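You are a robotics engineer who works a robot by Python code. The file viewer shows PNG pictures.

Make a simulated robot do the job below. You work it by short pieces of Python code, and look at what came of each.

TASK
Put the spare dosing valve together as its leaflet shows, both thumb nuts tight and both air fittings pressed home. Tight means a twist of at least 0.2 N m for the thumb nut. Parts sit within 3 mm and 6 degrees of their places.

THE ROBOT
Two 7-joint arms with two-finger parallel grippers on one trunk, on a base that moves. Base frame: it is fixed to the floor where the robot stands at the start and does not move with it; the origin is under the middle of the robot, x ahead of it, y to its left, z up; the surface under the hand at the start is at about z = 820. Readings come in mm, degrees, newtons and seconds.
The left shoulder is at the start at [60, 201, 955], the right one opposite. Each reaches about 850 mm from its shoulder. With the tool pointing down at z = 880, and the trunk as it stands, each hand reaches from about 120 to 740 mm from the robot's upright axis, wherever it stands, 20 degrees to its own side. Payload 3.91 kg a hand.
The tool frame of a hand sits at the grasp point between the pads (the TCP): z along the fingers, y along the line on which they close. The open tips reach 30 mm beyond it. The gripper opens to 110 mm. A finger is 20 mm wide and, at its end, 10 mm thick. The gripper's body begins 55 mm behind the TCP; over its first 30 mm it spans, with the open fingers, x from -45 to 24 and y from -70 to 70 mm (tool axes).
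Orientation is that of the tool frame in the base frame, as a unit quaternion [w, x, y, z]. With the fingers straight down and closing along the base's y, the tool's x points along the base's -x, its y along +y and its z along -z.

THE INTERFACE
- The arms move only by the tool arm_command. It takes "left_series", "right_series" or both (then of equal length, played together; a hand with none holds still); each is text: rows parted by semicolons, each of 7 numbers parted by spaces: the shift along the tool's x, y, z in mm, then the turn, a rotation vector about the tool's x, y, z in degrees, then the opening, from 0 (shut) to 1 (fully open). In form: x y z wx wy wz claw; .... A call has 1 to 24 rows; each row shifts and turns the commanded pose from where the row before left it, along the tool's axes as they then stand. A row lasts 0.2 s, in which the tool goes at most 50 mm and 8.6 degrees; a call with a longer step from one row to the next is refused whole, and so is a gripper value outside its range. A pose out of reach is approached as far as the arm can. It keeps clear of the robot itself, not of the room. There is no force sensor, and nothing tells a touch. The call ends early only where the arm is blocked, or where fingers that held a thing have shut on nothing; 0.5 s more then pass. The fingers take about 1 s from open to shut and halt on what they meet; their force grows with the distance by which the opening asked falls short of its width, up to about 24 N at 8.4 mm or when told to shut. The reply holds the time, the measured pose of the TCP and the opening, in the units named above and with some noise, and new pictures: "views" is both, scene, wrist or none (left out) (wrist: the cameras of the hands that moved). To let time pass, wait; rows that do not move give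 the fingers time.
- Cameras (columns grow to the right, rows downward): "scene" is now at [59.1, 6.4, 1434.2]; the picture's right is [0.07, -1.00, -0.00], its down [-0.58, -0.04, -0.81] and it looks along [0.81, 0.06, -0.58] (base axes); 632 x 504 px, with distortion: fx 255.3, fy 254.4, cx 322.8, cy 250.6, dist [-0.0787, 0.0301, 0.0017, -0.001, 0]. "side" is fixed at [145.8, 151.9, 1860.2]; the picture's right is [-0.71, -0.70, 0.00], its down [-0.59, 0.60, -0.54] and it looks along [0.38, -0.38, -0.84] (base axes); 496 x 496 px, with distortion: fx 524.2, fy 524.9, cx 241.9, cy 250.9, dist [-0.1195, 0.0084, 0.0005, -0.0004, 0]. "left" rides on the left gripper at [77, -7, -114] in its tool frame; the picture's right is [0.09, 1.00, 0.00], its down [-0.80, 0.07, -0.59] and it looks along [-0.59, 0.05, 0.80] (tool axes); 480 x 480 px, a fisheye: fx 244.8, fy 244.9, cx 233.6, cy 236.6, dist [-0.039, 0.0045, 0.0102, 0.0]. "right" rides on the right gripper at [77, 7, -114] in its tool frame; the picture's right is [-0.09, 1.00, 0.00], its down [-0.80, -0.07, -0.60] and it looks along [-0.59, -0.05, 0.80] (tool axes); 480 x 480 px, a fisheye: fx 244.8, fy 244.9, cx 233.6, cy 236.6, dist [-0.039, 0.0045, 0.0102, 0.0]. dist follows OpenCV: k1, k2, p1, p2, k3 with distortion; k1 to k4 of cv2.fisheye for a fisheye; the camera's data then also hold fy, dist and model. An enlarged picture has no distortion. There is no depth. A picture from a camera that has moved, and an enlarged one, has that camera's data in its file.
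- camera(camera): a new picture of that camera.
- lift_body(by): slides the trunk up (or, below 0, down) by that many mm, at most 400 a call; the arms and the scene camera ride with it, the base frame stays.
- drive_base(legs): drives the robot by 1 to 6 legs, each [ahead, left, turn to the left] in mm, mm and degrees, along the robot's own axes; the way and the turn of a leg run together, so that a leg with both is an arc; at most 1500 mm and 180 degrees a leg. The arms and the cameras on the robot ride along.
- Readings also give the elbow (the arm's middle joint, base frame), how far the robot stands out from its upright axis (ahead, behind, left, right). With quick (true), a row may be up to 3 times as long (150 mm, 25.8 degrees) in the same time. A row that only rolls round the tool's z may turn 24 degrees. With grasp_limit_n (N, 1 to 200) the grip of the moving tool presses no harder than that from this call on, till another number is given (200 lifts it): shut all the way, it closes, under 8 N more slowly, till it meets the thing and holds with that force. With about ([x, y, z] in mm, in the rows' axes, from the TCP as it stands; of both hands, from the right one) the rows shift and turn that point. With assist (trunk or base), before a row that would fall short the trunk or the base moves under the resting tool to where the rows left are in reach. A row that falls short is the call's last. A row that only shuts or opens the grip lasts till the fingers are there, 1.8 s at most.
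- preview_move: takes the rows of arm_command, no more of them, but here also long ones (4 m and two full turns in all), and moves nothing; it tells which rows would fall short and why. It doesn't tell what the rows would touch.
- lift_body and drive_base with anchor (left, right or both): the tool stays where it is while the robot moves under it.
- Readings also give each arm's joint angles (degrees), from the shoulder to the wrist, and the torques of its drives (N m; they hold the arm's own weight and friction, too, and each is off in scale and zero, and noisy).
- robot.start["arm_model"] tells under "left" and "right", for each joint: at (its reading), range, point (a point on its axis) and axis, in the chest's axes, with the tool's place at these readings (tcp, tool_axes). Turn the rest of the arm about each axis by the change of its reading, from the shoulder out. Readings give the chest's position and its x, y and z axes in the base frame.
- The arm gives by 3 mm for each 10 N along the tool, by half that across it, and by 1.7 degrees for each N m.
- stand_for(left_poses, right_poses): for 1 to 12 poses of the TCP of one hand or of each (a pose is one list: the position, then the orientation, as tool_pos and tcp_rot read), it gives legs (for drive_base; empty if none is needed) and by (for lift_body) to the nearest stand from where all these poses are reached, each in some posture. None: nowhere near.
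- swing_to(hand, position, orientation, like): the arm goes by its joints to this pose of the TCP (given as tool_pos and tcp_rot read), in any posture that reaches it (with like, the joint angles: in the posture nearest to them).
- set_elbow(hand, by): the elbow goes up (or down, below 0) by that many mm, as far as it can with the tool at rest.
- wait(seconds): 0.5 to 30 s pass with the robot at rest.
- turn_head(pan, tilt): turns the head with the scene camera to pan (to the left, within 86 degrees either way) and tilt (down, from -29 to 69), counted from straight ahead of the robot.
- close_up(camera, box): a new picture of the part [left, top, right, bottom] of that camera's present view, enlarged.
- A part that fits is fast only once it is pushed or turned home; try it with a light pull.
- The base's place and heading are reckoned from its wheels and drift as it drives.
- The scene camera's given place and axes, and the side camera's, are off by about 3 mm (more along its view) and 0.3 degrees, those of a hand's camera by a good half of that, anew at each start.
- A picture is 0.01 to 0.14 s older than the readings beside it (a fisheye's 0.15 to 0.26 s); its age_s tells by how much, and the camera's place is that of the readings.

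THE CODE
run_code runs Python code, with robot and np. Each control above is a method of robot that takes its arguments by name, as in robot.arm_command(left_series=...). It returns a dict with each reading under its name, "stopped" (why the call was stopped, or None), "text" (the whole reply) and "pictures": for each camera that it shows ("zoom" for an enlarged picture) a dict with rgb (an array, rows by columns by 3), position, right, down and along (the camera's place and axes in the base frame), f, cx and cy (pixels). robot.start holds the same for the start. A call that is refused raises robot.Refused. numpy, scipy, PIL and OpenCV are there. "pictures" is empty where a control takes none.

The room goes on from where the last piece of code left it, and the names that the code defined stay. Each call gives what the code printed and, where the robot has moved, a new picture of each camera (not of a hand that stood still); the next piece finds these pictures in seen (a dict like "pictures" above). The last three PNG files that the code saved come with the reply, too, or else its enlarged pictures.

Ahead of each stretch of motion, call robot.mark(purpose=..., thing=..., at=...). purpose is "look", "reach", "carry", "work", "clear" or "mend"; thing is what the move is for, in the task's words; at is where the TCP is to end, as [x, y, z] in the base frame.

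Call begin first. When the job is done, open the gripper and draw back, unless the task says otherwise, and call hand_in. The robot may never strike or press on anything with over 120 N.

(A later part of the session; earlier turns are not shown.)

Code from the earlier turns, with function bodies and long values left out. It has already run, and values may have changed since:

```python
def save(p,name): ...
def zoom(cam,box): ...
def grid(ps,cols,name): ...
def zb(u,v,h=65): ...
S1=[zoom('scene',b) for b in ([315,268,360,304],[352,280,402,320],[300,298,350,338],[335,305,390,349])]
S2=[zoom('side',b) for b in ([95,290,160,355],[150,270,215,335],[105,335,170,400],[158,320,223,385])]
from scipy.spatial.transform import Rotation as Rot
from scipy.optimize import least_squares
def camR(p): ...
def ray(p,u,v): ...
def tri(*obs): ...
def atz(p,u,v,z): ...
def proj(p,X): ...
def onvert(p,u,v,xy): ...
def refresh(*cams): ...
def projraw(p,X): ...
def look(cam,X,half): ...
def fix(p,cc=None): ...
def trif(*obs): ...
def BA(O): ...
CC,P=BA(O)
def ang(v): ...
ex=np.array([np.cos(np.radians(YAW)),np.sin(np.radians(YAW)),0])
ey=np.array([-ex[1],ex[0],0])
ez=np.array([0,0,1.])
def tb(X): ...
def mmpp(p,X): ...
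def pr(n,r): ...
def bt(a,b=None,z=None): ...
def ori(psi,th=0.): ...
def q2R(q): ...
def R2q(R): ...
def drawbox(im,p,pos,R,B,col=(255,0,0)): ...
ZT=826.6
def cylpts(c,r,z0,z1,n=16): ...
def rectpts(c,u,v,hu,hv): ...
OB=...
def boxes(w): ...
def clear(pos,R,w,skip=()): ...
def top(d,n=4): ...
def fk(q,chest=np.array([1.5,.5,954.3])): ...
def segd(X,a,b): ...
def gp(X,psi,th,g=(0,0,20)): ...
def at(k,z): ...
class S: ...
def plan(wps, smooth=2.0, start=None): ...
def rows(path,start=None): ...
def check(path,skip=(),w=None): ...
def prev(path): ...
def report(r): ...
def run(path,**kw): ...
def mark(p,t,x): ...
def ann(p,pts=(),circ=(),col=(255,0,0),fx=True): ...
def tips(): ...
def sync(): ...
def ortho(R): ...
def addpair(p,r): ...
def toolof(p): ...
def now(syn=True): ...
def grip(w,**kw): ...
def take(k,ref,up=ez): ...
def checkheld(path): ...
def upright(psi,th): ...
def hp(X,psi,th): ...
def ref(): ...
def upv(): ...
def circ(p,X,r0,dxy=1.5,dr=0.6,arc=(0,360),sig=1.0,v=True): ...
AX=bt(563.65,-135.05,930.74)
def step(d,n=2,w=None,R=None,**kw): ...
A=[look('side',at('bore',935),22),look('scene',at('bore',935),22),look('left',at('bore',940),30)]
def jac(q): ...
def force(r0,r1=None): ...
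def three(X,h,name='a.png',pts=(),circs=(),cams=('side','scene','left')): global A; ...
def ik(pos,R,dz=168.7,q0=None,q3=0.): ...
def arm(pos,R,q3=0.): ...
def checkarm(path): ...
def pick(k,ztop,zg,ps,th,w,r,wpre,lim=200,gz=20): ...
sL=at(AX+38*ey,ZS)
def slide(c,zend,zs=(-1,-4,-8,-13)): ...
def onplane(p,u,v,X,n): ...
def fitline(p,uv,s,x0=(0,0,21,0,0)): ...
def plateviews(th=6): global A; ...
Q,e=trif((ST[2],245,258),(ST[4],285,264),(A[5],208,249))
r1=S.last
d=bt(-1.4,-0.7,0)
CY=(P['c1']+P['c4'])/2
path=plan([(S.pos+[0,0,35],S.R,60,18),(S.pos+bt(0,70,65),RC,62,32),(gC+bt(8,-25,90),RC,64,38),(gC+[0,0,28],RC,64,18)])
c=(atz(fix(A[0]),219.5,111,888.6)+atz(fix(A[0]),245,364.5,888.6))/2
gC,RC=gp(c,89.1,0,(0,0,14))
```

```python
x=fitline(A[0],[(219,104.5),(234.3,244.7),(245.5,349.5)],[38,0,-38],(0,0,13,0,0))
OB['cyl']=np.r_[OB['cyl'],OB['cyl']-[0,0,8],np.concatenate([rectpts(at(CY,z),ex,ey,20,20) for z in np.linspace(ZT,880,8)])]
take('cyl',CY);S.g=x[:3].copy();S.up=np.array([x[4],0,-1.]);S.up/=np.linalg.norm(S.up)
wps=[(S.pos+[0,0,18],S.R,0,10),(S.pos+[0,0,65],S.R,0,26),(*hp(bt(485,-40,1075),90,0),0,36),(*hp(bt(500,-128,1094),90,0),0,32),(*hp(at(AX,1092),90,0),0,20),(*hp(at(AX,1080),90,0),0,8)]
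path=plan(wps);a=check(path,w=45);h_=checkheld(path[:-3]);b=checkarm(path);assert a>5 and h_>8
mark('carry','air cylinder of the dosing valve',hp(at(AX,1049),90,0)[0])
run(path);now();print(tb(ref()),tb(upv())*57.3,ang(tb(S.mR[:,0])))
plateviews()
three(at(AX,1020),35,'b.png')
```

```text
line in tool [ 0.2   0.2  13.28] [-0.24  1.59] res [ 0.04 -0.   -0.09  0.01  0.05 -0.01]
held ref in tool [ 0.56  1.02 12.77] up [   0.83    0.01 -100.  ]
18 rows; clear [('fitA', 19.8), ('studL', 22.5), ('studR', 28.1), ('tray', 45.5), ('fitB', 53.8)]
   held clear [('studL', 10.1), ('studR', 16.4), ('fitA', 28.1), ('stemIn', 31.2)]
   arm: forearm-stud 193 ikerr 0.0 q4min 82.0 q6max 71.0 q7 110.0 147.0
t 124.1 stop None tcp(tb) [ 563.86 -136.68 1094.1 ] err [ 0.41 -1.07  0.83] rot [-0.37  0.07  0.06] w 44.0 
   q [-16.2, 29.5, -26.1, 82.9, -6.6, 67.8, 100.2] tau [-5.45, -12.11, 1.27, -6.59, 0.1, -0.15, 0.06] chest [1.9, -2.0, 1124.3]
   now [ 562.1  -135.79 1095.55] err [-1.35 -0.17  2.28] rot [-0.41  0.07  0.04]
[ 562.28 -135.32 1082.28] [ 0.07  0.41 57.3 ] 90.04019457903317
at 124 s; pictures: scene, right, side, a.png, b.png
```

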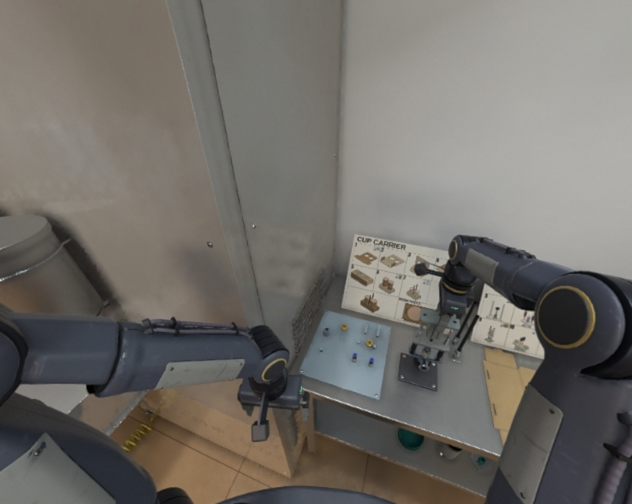

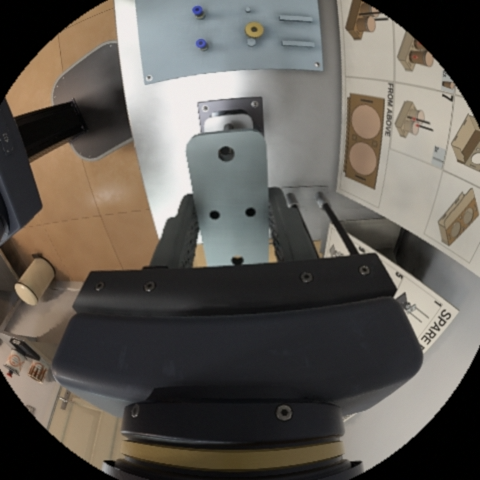

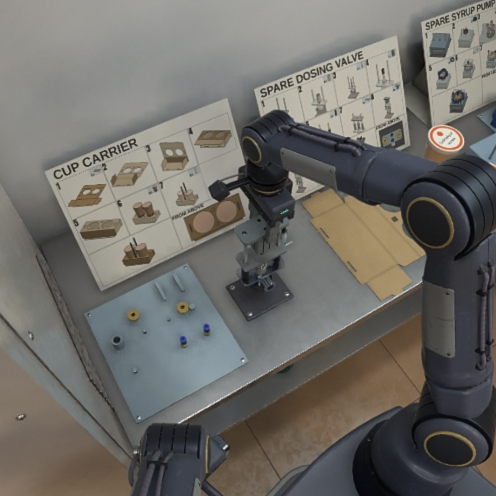

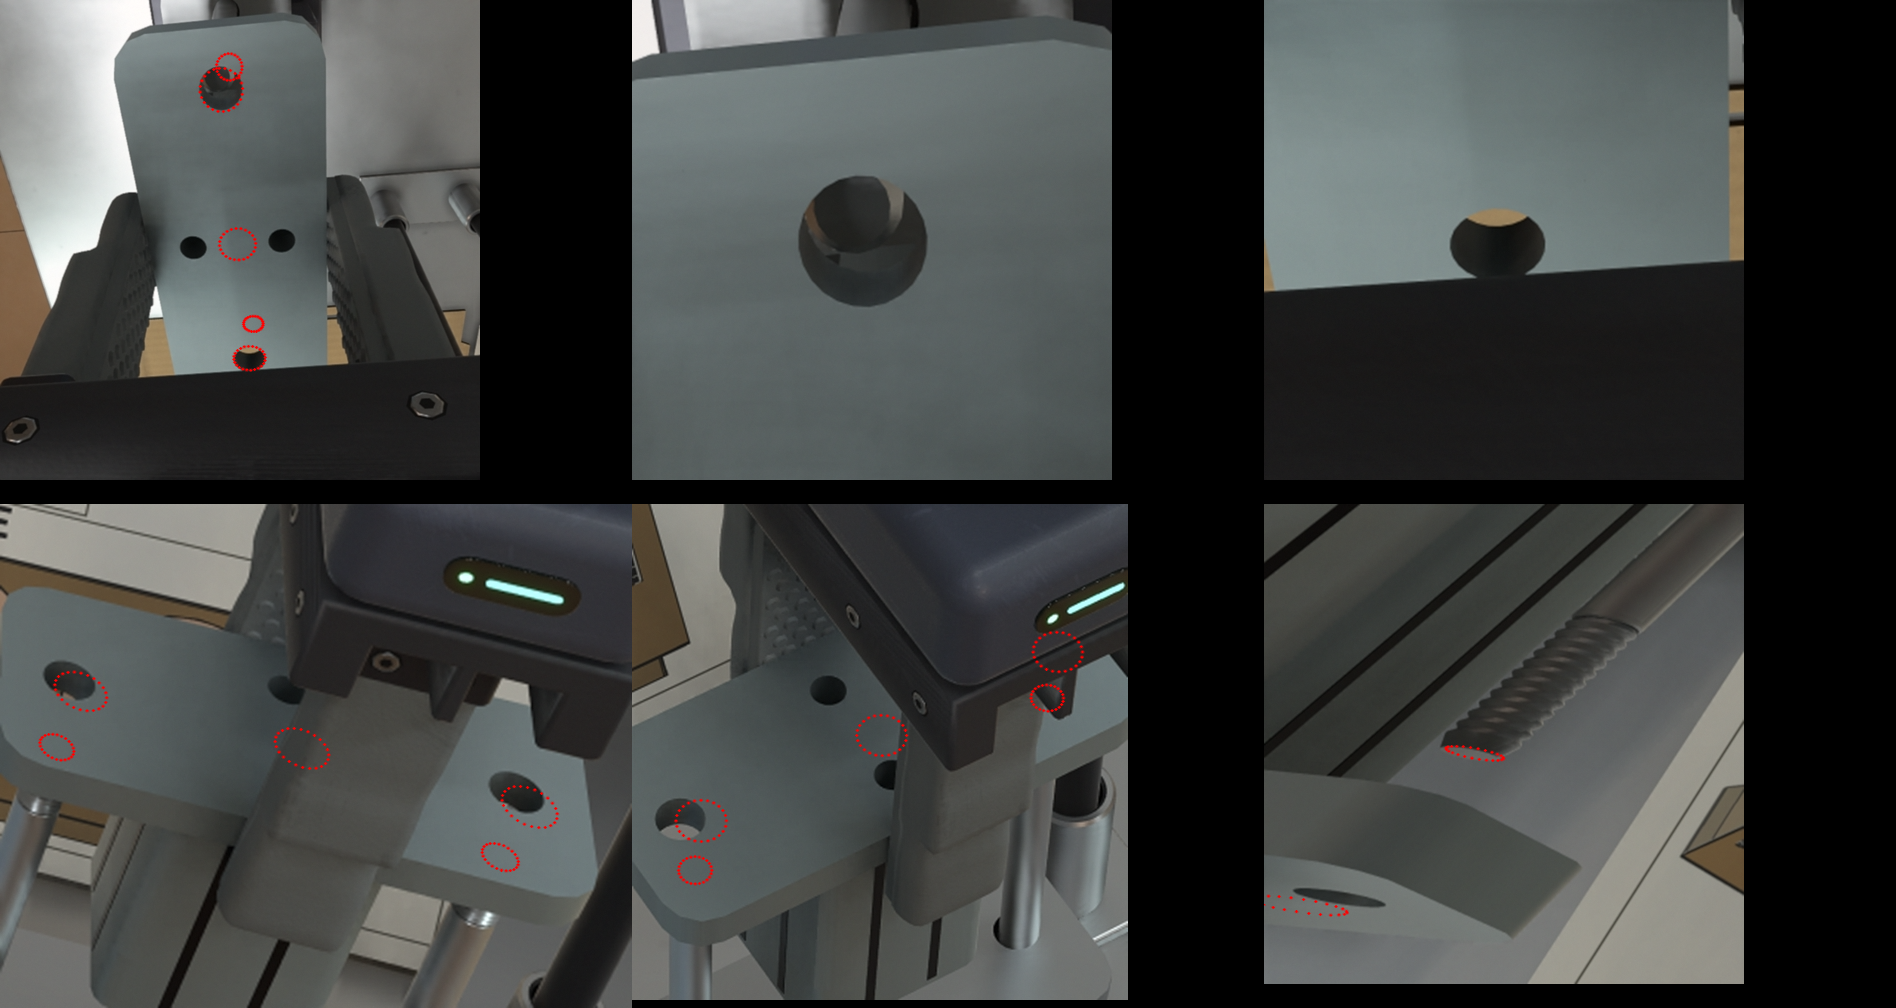

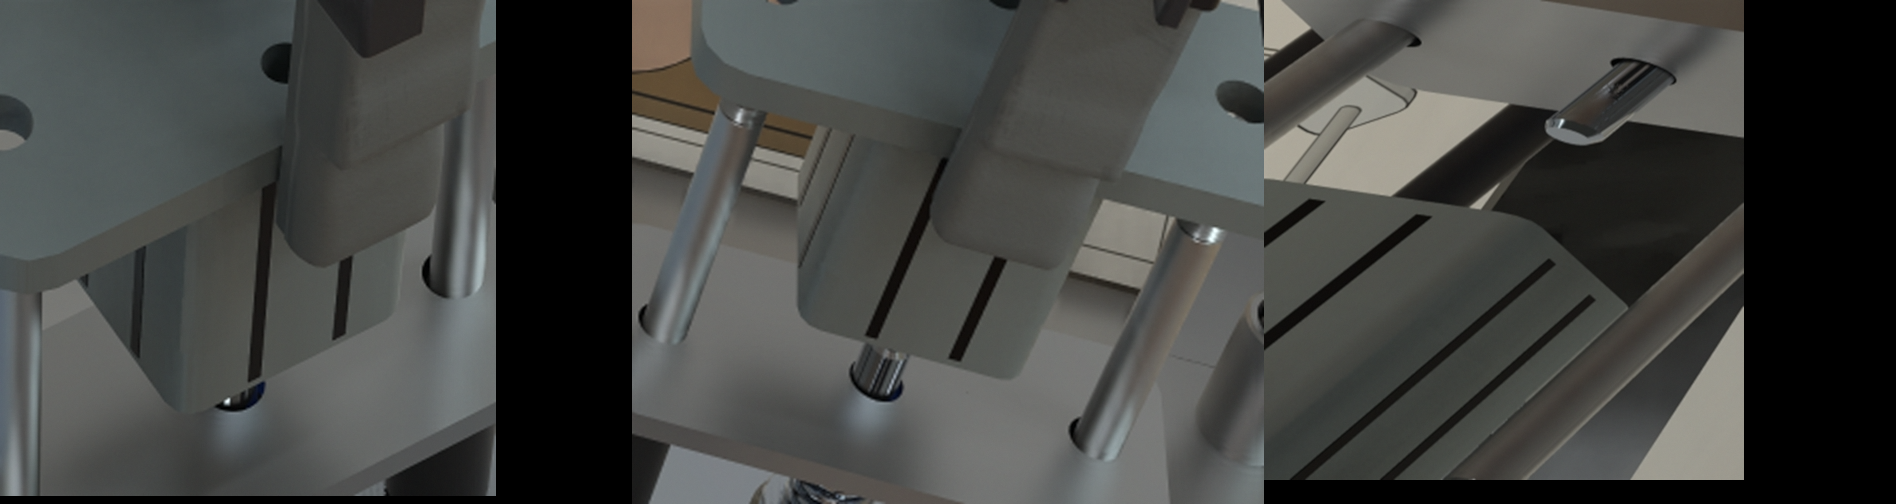

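```python
B3=A;plateviews()
H,e=trif((A[4],48.5,315),(A[3],69.5,176),(A[5],75.5,393.5));pr('hole',(H,e));print('stud-hole',tb(Q-H))
Hb,e=trif((A[4],196,186),(A[3],288,185));pr('port b',(Hb,e))
# pose of the top plate from its four holes in the hand camera
u=S.mR[:,0];v=S.mR[:,1];M=np.array([[38,0,0],[0,11,0],[0,-11,0],[-38,0,0.]]);obs=[]
for m,r_ in zip(M,[4.5,3.25,3.25,4.5]):
    X=ref()+m[0]*at(u,0)+m[1]*v;h=look('right',X,8);c_,_=circ(h,X,r_,dxy=1,dr=.2);obs.append((fix(h),proj(fix(h),c_)[0]))
def f(x):
    R=Rot.from_rotvec(x[3:]).as_matrix()@ori(90,0);return np.concatenate([proj(q,x[:3]+R@m)[0]-uv for m,(q,uv) in zip(M,obs)])
s=least_squares(f,np.r_[ref(),0,0,0]);print(tb(s.x[:3]),'rot about table axes',tb(np.degrees(s.x[3:])),s.fun)
h0=ref()+38*at(u,0);c1,_=circ(A[1],h0,4.5,dxy=.8,dr=.2)
for dz in(14,15,16):
    c2=atz(fix(A[1]),219,213,h0[2]-dz);c2,_=circ(A[1],c2,2.95,dxy=.4,dr=.1,v=False);print(dz,tb(c2-c1))
for dz in(-1,0,1):
    hL=atz(fix(A[3]),69.5,176,H[2]);hR=atz(fix(A[3]),516,288.5,H[2]+dz);print(dz,'yaw scene',ang(tb(hL-hR)),np.linalg.norm(hL-hR))
# groove ends at the bottom of the body
for n,o in(('front L',[(B3[0],254,380),(B3[1],871-632,336),(B3[2],1421-1264,216)]),('front R',[(B3[0],339,338),(B3[1],954-632,359),(B3[2],1316-1264,200)]),('left back',[(B3[0],135,354),(B3[2],1592-1264,297)])): pr(n,trif(*o))
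```

```text
hole [ 522.86 -234.9  1081.68] table [ 565.19  -95.52 1081.68] [0.61 0.4  0.49]
stud-hole [ -1.56  -1.25 -16.07]
port b [ 524.43 -274.39 1081.13] table [ 576.66 -133.34 1081.13] [0.54 0.54]
   circ right [ 562.15  -97.27 1082.28] d [-0.1   0.05] r 4.57 score 5.20
   circ right [ 573.33 -135.29 1082.26] d [0.05 0.02] r 3.32 score 6.11
   circ right [ 551.21 -135.36 1082.29] d [-0.07 -0.04] r 3.35 score 6.59
   circ right [ 562.36 -173.14 1082.28] d [0.05 0.17] r 4.51 score 4.87
[ 562.3  -134.97 1082.91] rot about table axes [0.66 0.2  0.12] [ 0.08 -0.06 -0.16  0.06 -0.03  0.04  0.11 -0.04]
   circ right [ 562.17  -97.25 1082.28] d [-0.08  0.07] r 4.57 score 5.03
14 [ -1.37  -1.79 -14.  ]
15 [ -1.43  -2.06 -15.  ]
16 [ -1.47  -2.32 -16.  ]
-1 yaw scene 90.03392479554424 75.91481904362968
0 yaw scene 89.30037529811972 75.55185768297463
1 yaw scene 88.55999546139267 75.21463098379152
front L [ 496.34 -259.16 1020.73] table [ 545.64 -125.68 1020.73] [0.66 0.57 0.61]
front R [ 492.9  -272.72 1020.39] table [ 545.73 -139.67 1020.39] [0.55 0.54 0.51]
left back [ 512.52 -246.03 1023.92] table [ 557.98 -108.89 1023.92] [3.52 3.52]
at 124 s; pictures: a.png
```

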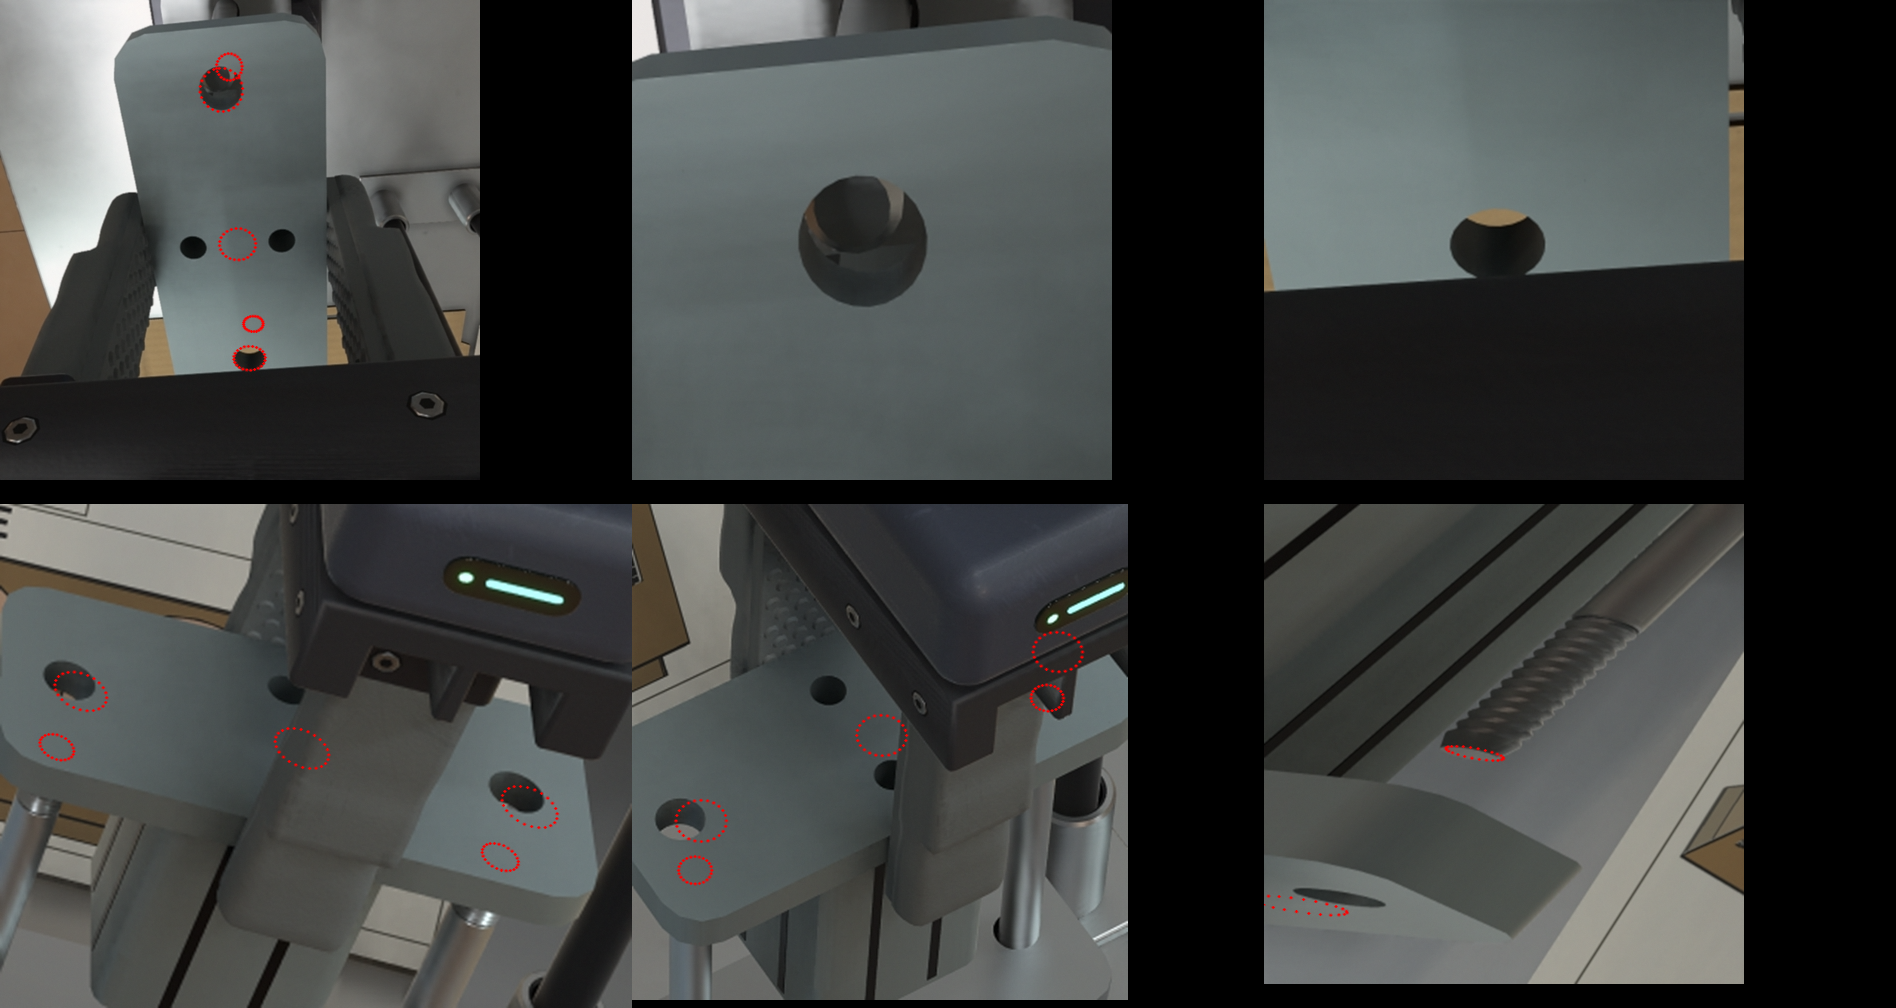

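```python
R=Rot.from_rotvec(np.radians(-0.65*ex-0.05*ez)).as_matrix()@S.R;S.up=R.T@ez
tgt=ref()+bt(-1.4,-1.7,-5.5)
step(tgt-R@S.g-S.pos,R=R)
h0=ref()+38*at(S.mR[:,0],0);h=look('right',h0,8);c1,_=circ(h,h0,4.5,dxy=.8,dr=.1);c2,r2=circ(h,c1-[0,0,10.3],2.95,dxy=1.6,dr=.1);d=c2-c1;print(tb(d))
refresh();grid([ann(h,circ=[(c1,4.5),(c2,r2)]),h,look('left',sL,25)],3,'a.png')
```

```text
t 124.8 stop None tcp(tb) [ 561.95 -136.87 1088.3 ] err [ 1.25  0.47 -1.76] rot [ 0.14 -0.15  0.07] w 44.0 
   q [-16.3, 29.6, -26.4, 84.1, -7.1, 66.5, 100.4] tau [-5.41, -12.17, 1.02, -6.71, -0.07, -0.12, 0.07] chest [1.9, -2.0, 1124.3]
   now [ 561.48 -137.17 1088.6 ] err [ 0.78  0.17 -1.45] rot [ 0.22 -0.07  0.07]
   ref [ 561.68 -136.8  1075.32] up [-0.07 -0.22 57.3 ]
   circ right [ 561.56  -98.67 1075.32] d [-0.08  0.13] r 4.57 score 4.94
   circ right [ 561.88  -99.67 1065.02] d [ 0.32 -1.  ] r 2.93 score 2.73
[  0.32  -1.   -10.3 ]
at 125 s; pictures: scene, right, side, a.png
```

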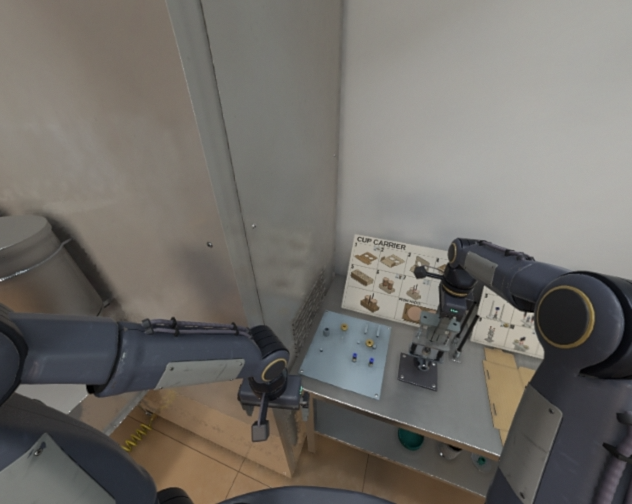

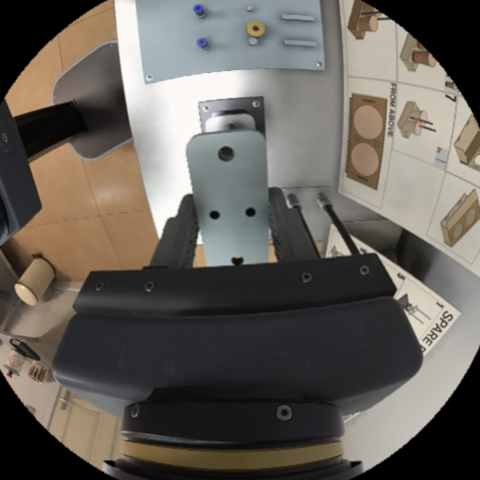

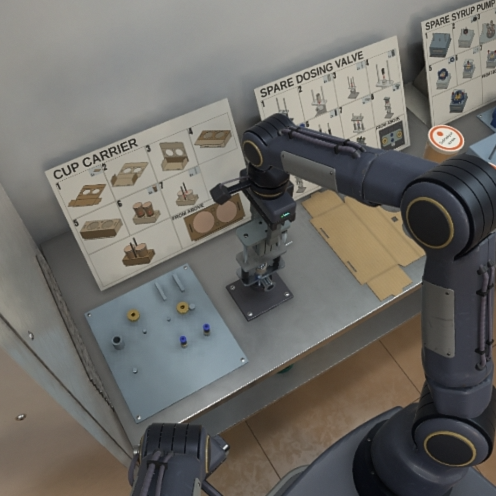

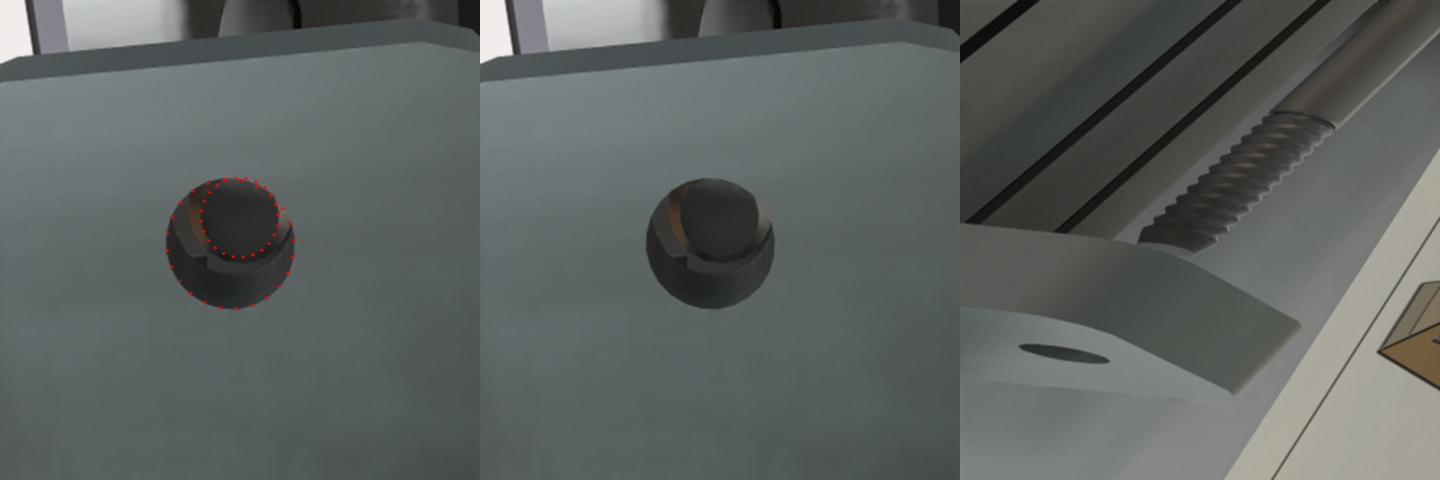

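```python
r0=S.last;d=bt(0.25,-0.7,0)
run([(S.pos+d+[0,0,z],S.R,0) for z in(-1,-4,-8,-12)]);now(False);print(tb(ref()));F=force(r0)
if abs(F[2])<4:
    run([(S.pos+[0,0,z],S.R,0) for z in(-3,-6,-9)]);now(False);print(tb(ref()));F=force(r0)
    if abs(F[2])<4:
        run([(S.pos+[0,0,z],S.R,0) for z in(-3,-6.5)]);now(False);print(tb(ref()));F=force(r0)
three(at(AX,1020),55,cams=('right','side','scene','left'))
```

```text
t 126.1 stop None tcp(tb) [ 562.73 -137.49 1076.  ] err [ 0.99  0.38 -0.6 ] rot [-0.11  0.09 -0.  ] w 44.0 
   q [-15.6, 30.7, -26.3, 84.6, -6.7, 64.9, 100.2] tau [-4.74, -13.08, 1.16, -6.57, -0.05, -0.48, -0.09] chest [1.8, -1.9, 1124.3]
   now [ 563.06 -136.77 1077.27] err [1.33 1.1  0.67] rot [ 0.04  0.13 -0.1 ]
[ 563.23 -136.39 1063.99]
   pushes with (table axes) [ 1.37  0.2  -0.58]
t 127.0 stop None tcp(tb) [ 563.4 -136.9 1067.3] err [ 1.67  0.97 -0.3 ] rot [-0.11  0.09 -0.  ] w 44.0 
   q [-15.3, 31.3, -26.3, 85.5, -6.6, 63.4, 100.0] tau [-4.98, -12.74, 1.34, -6.77, 0.06, -0.18, 0.03] chest [2.0, -2.0, 1124.3]
   now [ 562.46 -136.24 1068.17] err [0.72 1.63 0.57] rot [ 0.02  0.02 -0.  ]
[ 562.65 -135.86 1054.9 ]
   pushes with (table axes) [0.1  0.51 0.45]
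t 127.6 stop None tcp(tb) [ 563.86 -136.68 1063.3 ] err [2.13 1.19 2.2 ] rot [-0.18 -0.   -0.01] w 44.0 
   q [-15.2, 31.6, -26.3, 85.9, -6.6, 62.6, 100.1] tau [-5.66, -10.82, 1.24, -5.21, 0.2, -0.37, 0.05] chest [1.7, -2.0, 1124.4]
   now [ 562.77 -136.95 1063.89] err [1.04 0.92 2.79] rot [-0.07 -0.04 -0.11]
[ 562.98 -136.6  1050.62]
   pushes with (table axes) [ 0.66  1.46 -4.9 ]
at 128 s; pictures: scene, right, side, a.png
```

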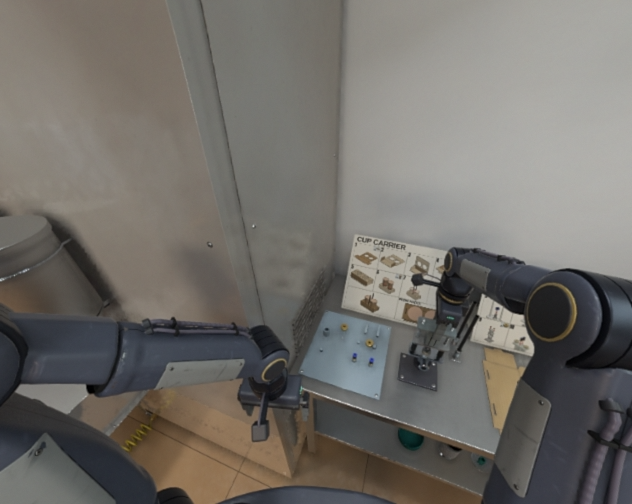

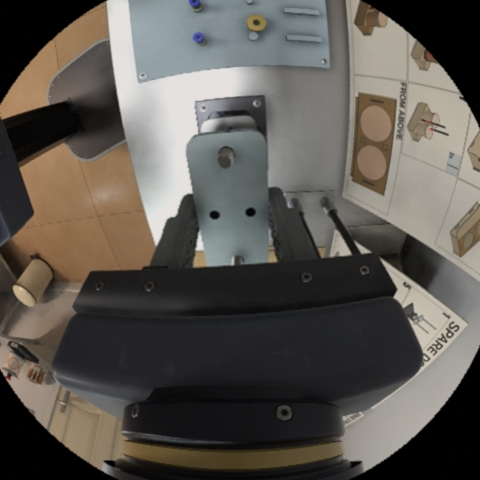

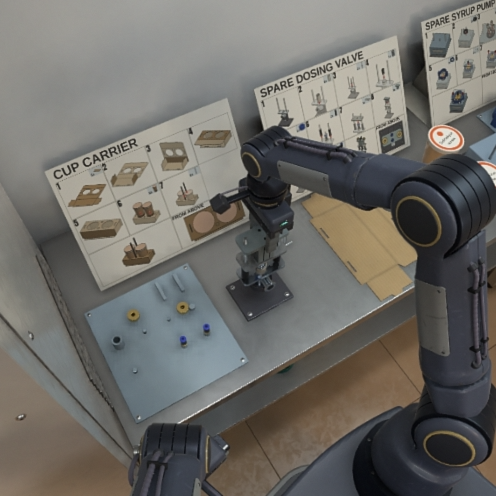

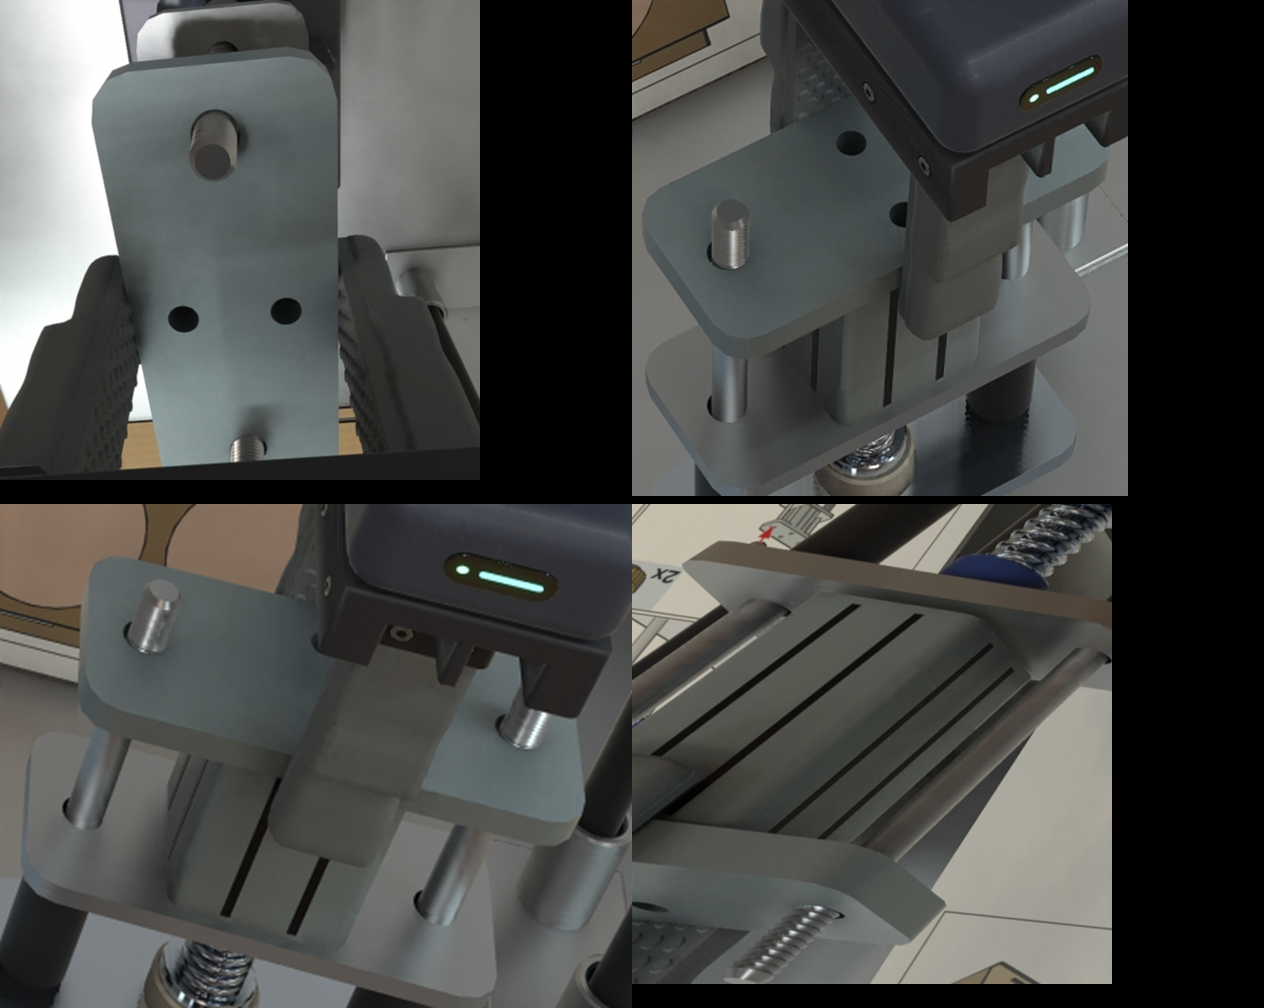

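```python
mark('clear','air cylinder of the dosing valve',S.pos+[0,0,45])
run([(S.pos+[0,0,1.5],S.R,0),(S.pos+[0,0,1.5],S.R,58)]);now()
OB['cylIn']=np.r_[rectpts(at(AX,1049.6),ey,ex,50,22),rectpts(at(AX,1041.6),ey,ex,50,22)]
gN,RN=gp(at('nutB',841.5),240,0,(0,0.2,20))
path=plan([(S.pos+[0,0,45],S.R,58,20),(bt(580,-40,1112),ori(135),50,32),(gN+bt(-4,-4,130),ori(205),44,34),(gN+[0,0,24],RN,44,22)])
a=check(path[1:]);b=checkarm(path);print(top(clear(gN,RN,42)),arm(gN,RN))
assert a>5 and b>65
mark('reach','first thumb nut',gN);run(path);now()
three(P['nutB'],35,circs=[(P['nutB'],14)],cams=('right','side','scene'))
AN=A;three(at(AX,1052),55,'b.png')
```

```text
t 128.5 stop None tcp(tb) [ 562.6  -137.01 1062.8 ] err [0.87 0.86 0.2 ] rot [-0.18 -0.   -0.01] w 57.9 
   q [-15.2, 31.7, -26.3, 85.9, -6.6, 62.5, 100.1] tau [-4.66, -12.77, 1.01, -5.54, 0.03, -0.09, -0.01] chest [1.9, -1.9, 1124.3]
   now [ 562.55 -136.45 1062.25] err [ 0.81  1.42 -0.35] rot [-0.11  0.04 -0.05]
23 rows; clear [('cylIn', 5.9), ('studL', 14.9), ('nutB', 16.0), ('post', 23.5), ('pinB', 23.6)]
   arm: forearm-stud 114 ikerr 0.0 q4min 66.0 q6max 76.0 q7 -23.0 111.0
[('tray', 4.9), ('nutB', 6.8), ('post', 12.9), ('pinB', 15.9)] (array([ -6.,  67.,   0.,  66., -26.,  52., -23.]), np.float64(0.0), 102)
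t 133.7 stop None tcp(tb) [611.64  33.35 885.1 ] err [ 2.51 -0.51 -0.4 ] rot [ 0.14 -0.18 -0.12] w 42.8 
   q [-3.6, 64.5, 5.9, 66.4, -31.2, 55.3, -19.7] tau [-6.92, -18.49, 2.51, -4.77, -0.04, -0.1, 0.09] chest [1.5, 0.2, 1124.5]
   now [612.19  33.15 885.96] err [ 3.06 -0.71  0.46] rot [ 0.17 -0.34 -0.15]
at 134 s; pictures: scene, right, side, a.png, b.png
```

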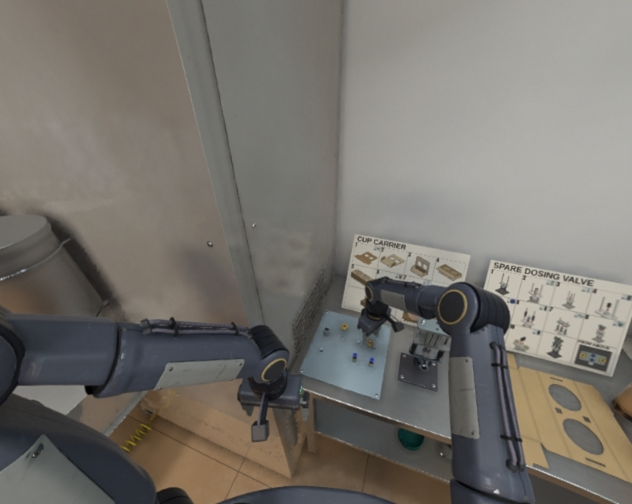

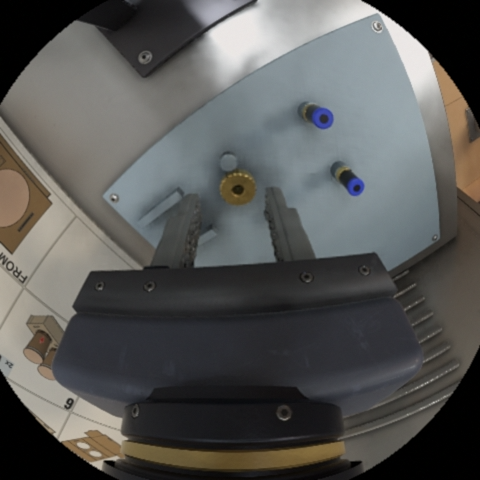

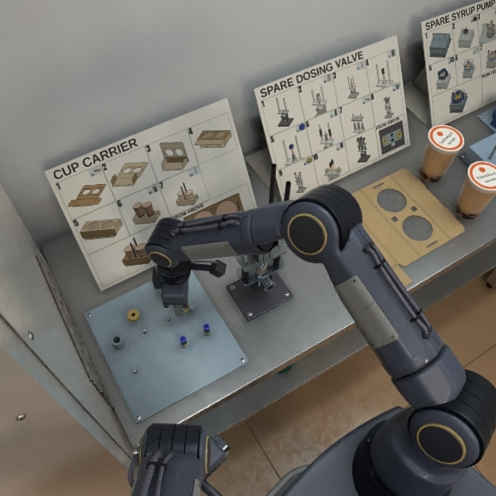

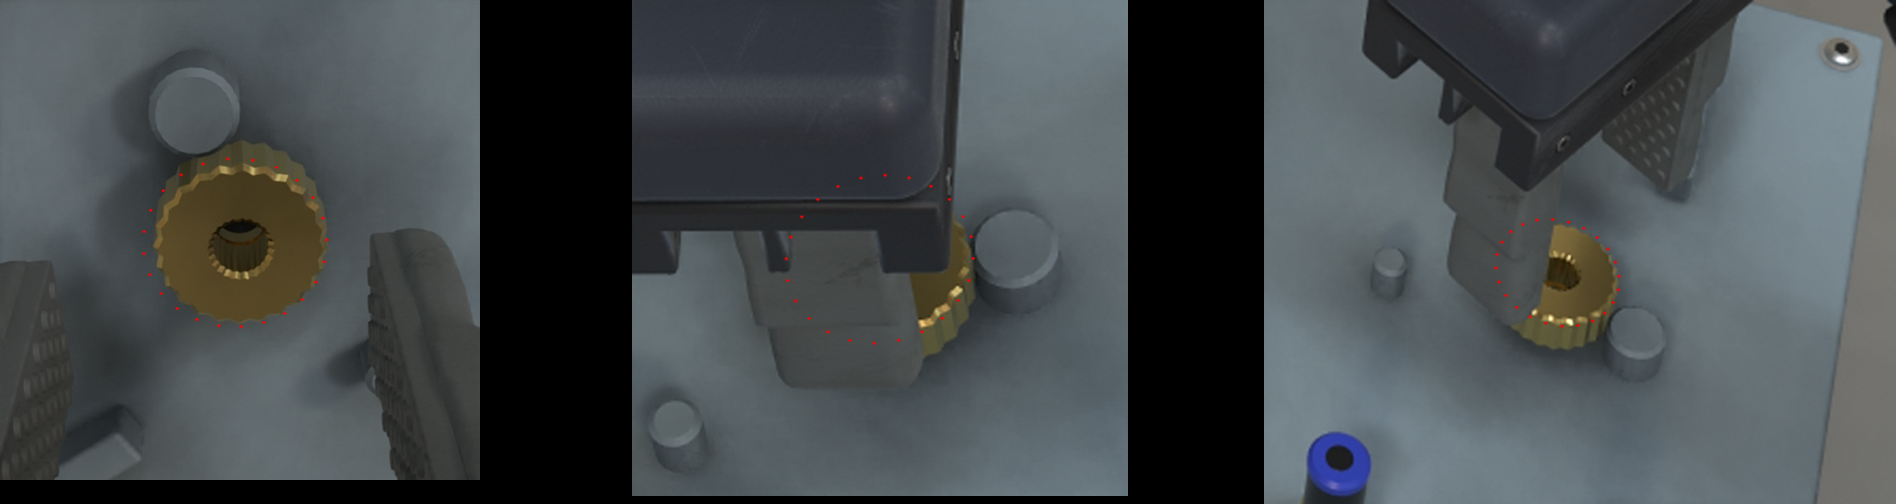

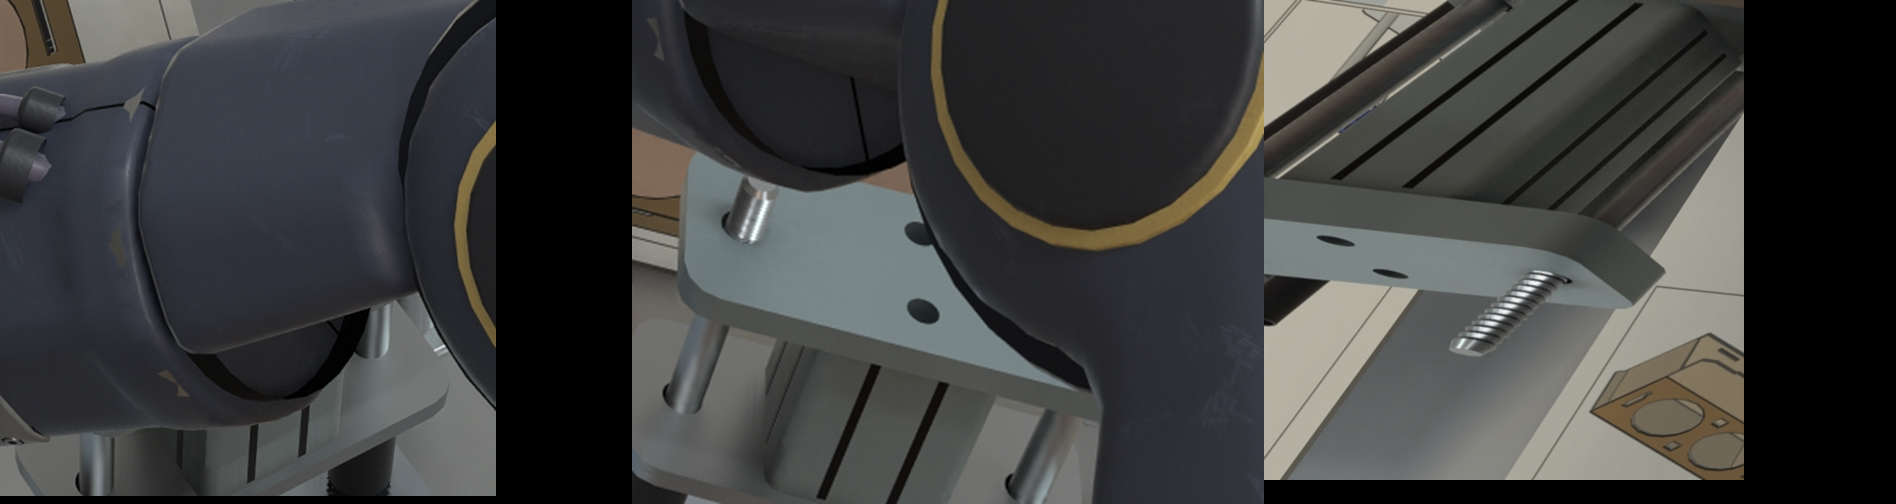

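```python
ra=trif((S1[1],1037-632,285),(S2[1],751-496,150))[0];rb=trif((S1[1],867-632,244),(S2[1],616-496,218))[0];print(tb(ra),tb(rb))
OB['rails']=np.r_[rectpts(ra+25*ex,ex,ey,25,4),rectpts(rb+25*ex,ex,ey,25,4)]
pr('port back',trif((A[1],921-632,233),(A[2],1390-1264,273.5)));pr('port front',trif((A[1],923-632,311),(A[2],1335.5-1264,241)))
c=atz(fix(AN[0]),241,248,841.3);print(tb(c))
gN,RN=gp(c,240,0,(0,0.2,20))
path=plan([(gN,RN,38,8)],1.5);assert check(path)>3;run(path);now()
run([(S.pos,S.R,33),(S.pos,S.R,0)]);now()
three(P['nutB'],25,circs=[(S.pos+S.R@[0,0.2,20],13.5)],cams=('right','side','scene'))
```

```text
[648.56  12.49 836.02] [648.79  56.23 835.65]
port back [ 522.82 -275.87 1049.75] table [ 575.47 -135.18 1049.75] [0.39 0.39]
port front [ 501.3  -269.98 1049.87] table [ 553.16 -134.9  1049.87] [0.34 0.34]
[608.35  34.84 841.3 ]
5 rows; clear [('nutB', 4.2), ('tray', 4.7), ('post', 10.7), ('rails', 12.9), ('pinB', 15.2)]
t 135.0 stop None tcp(tb) [606.29  34.85 860.8 ] err [-2.23  0.11 -0.5 ] rot [ 0.04  0.32 -0.22] w 37.9 
   q [-3.3, 67.2, 5.3, 66.1, -31.4, 53.6, -19.2] tau [-6.99, -18.74, 2.51, -4.26, -0.14, -0.1, 0.06] chest [1.6, 0.2, 1124.5]
   now [607.93  35.36 861.03] err [-0.59  0.62 -0.27] rot [-0.1   0.34 -0.25]
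t 136.0 stop None tcp(tb) [606.17  34.92 861.  ] err [-1.76 -0.43 -0.03] rot [0.08 0.07 0.02] w 25.7 
   q [-3.4, 67.2, 5.4, 66.0, -31.4, 53.8, -19.2] tau [-6.83, -19.04, 2.78, -4.65, -0.05, -0.02, 0.04] chest [1.6, 0.2, 1124.5]
   now [607.24  35.3  862.44] err [-0.69 -0.06  1.41] rot [-0.05  0.17  0.02]
at 136 s; pictures: scene, right, side, a.png
```

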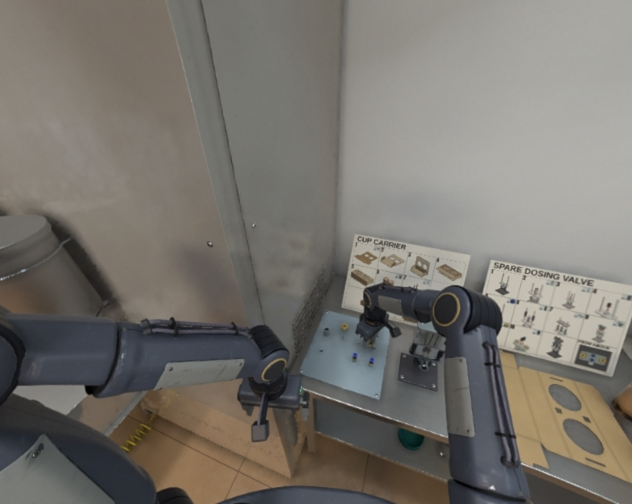

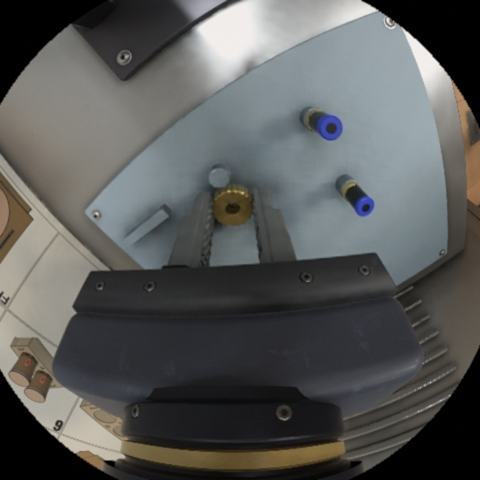

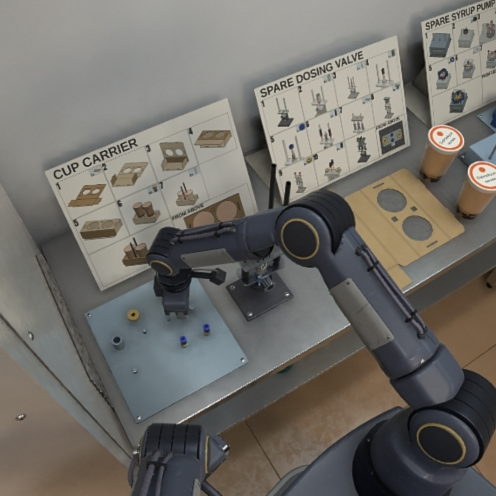

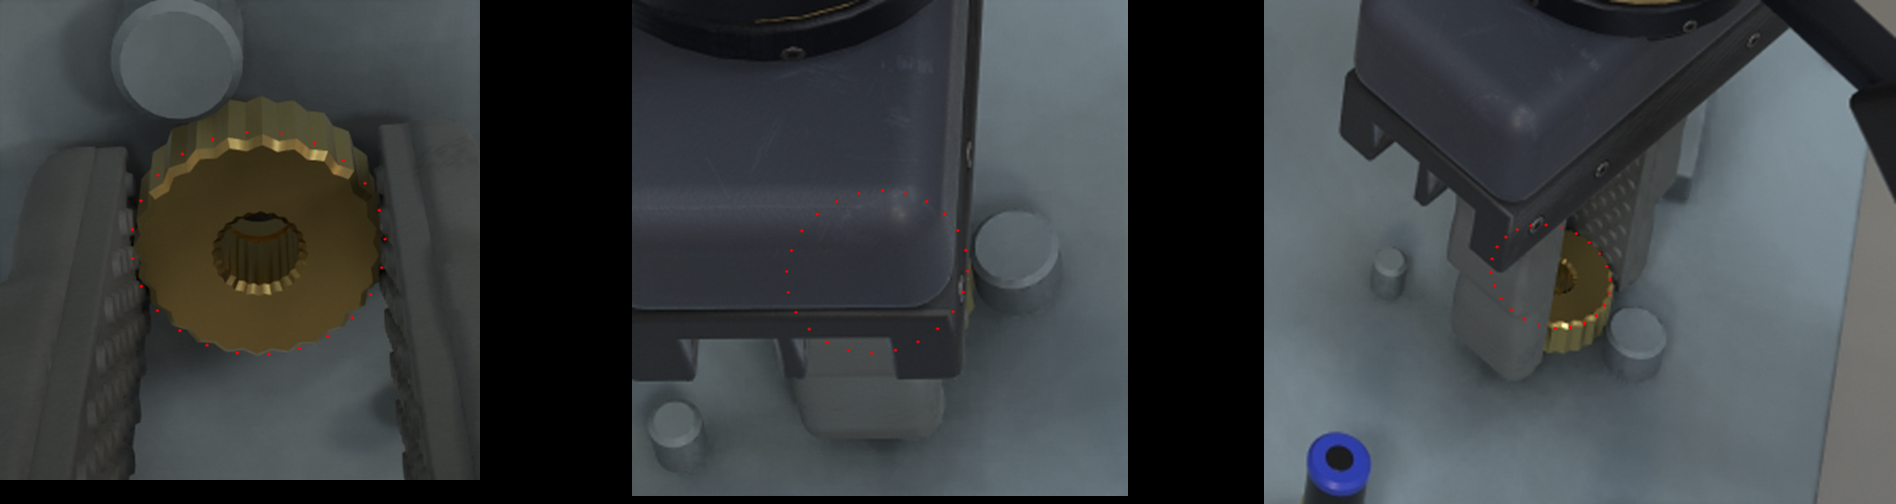

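```python
c=atz(fix(A[0]),259.5,251.5,841.6)
take('nutB',c);S.up=np.array([0,0,-1.])
OB['studL']=cylpts(sL,4,931,1066)
wps=[(S.pos+[0,0,15],S.R,0,12),(*hp(at(c,905),255,0),0,28),(*hp(bt(585,-20,1070),320,0),0,38),(*hp(bt(570,-70,1102),348,0),0,30),(*hp(at(sL,1099),360,0),0,20),(*hp(at(sL,1087),360,0),0,7)]
path=plan(wps);a=check(path,w=26);h_=checkheld(path[3:-3]);b=checkarm(path);prev(path);assert a>4 and h_>8
mark('carry','first thumb nut',hp(at(sL,1080),360,0)[0])
run(path);now();print(tb(ref()),tb(upv())*57.3)
three(at(sL,1072),30,circs=[(sL,3),(ref(),13.3),(ref()-[0,0,15],7)],cams=('right','side','scene','left'))
```

```text
held ref in tool [-0.87  0.31 20.83] up [   0.68    0.64 -100.  ]
20 rows; clear [('post', 5.2), ('tray', 6.6), ('cylIn', 12.2), ('studL', 14.7), ('pinB', 15.7)]
   held clear [('post', 4.6), ('studL', 17.6), ('pinB', 20.8), ('rails', 29.6)]
   arm: forearm-stud 105 ikerr 0.0 q4min 66.0 q6max 76.0 q7 -155.0 -22.0
every row is in reach
Traceback (most recent call last):
  File "code67", line 5, in <module>
    path=plan(wps);a=check(path,w=26);h_=checkheld(path[3:-3]);b=checkarm(path);prev(path);assert a>4 and h_>8
                                                                                                  ^^^^^^^^^^^^
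AssertionError
at 136 s; pictures: scene, side
```

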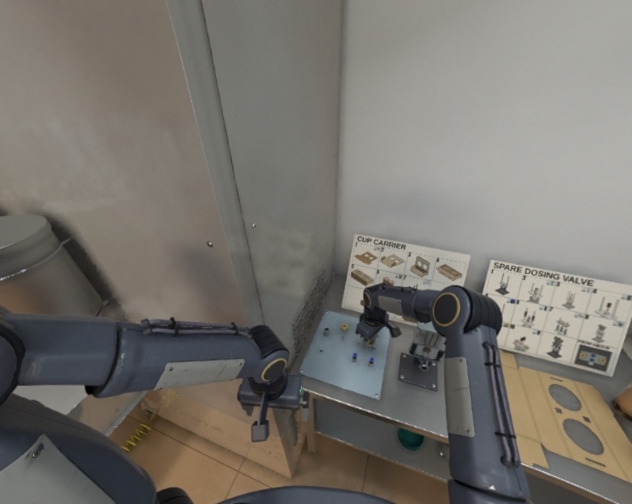

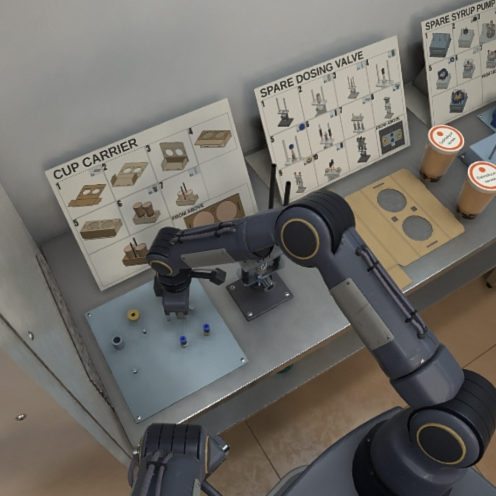

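```python
wps=[(S.pos+[0,0,15],S.R,0,12),(*hp(at(c,945),262,0),0,32),(*hp(bt(585,-15,1078),320,0),0,38),(*hp(bt(570,-70,1102),348,0),0,30),(*hp(at(sL,1099),360,0),0,20),(*hp(at(sL,1087),360,0),0,7)]
path=plan(wps);a=check(path,w=26);assert a>4
mark('carry','first thumb nut',hp(at(sL,1080),360,0)[0])
run(path);now();print(tb(ref()),tb(upv())*57.3)
three(at(sL,1072),30,circs=[(sL,3),(ref(),13.3),(ref()-[0,0,15],7)],cams=('right','side','scene','left'))
```

```text
20 rows; clear [('post', 5.2), ('tray', 6.6), ('studL', 14.7), ('pinB', 15.7), ('cylIn', 19.6)]
t 140.5 stop None tcp(tb) [ 564.77  -98.11 1105.5 ] err [ 0.25 -1.36 -2.33] rot [-0.08 -0.24  0.01] w 25.7 
   q [18.4, 33.1, 34.5, 80.6, -38.7, 78.9, -143.0] tau [-5.52, -14.43, 4.1, -5.17, -0.06, -0.07, 0.07] chest [2.7, -0.1, 1124.5]
   now [ 564.17  -99.49 1106.58] err [-0.35 -2.74 -1.25] rot [-0.05 -0.23 -0.11]
[ 563.38  -99.81 1085.74] [-0.23  0.05 57.3 ]
at 140 s; pictures: scene, right, side, a.png
```

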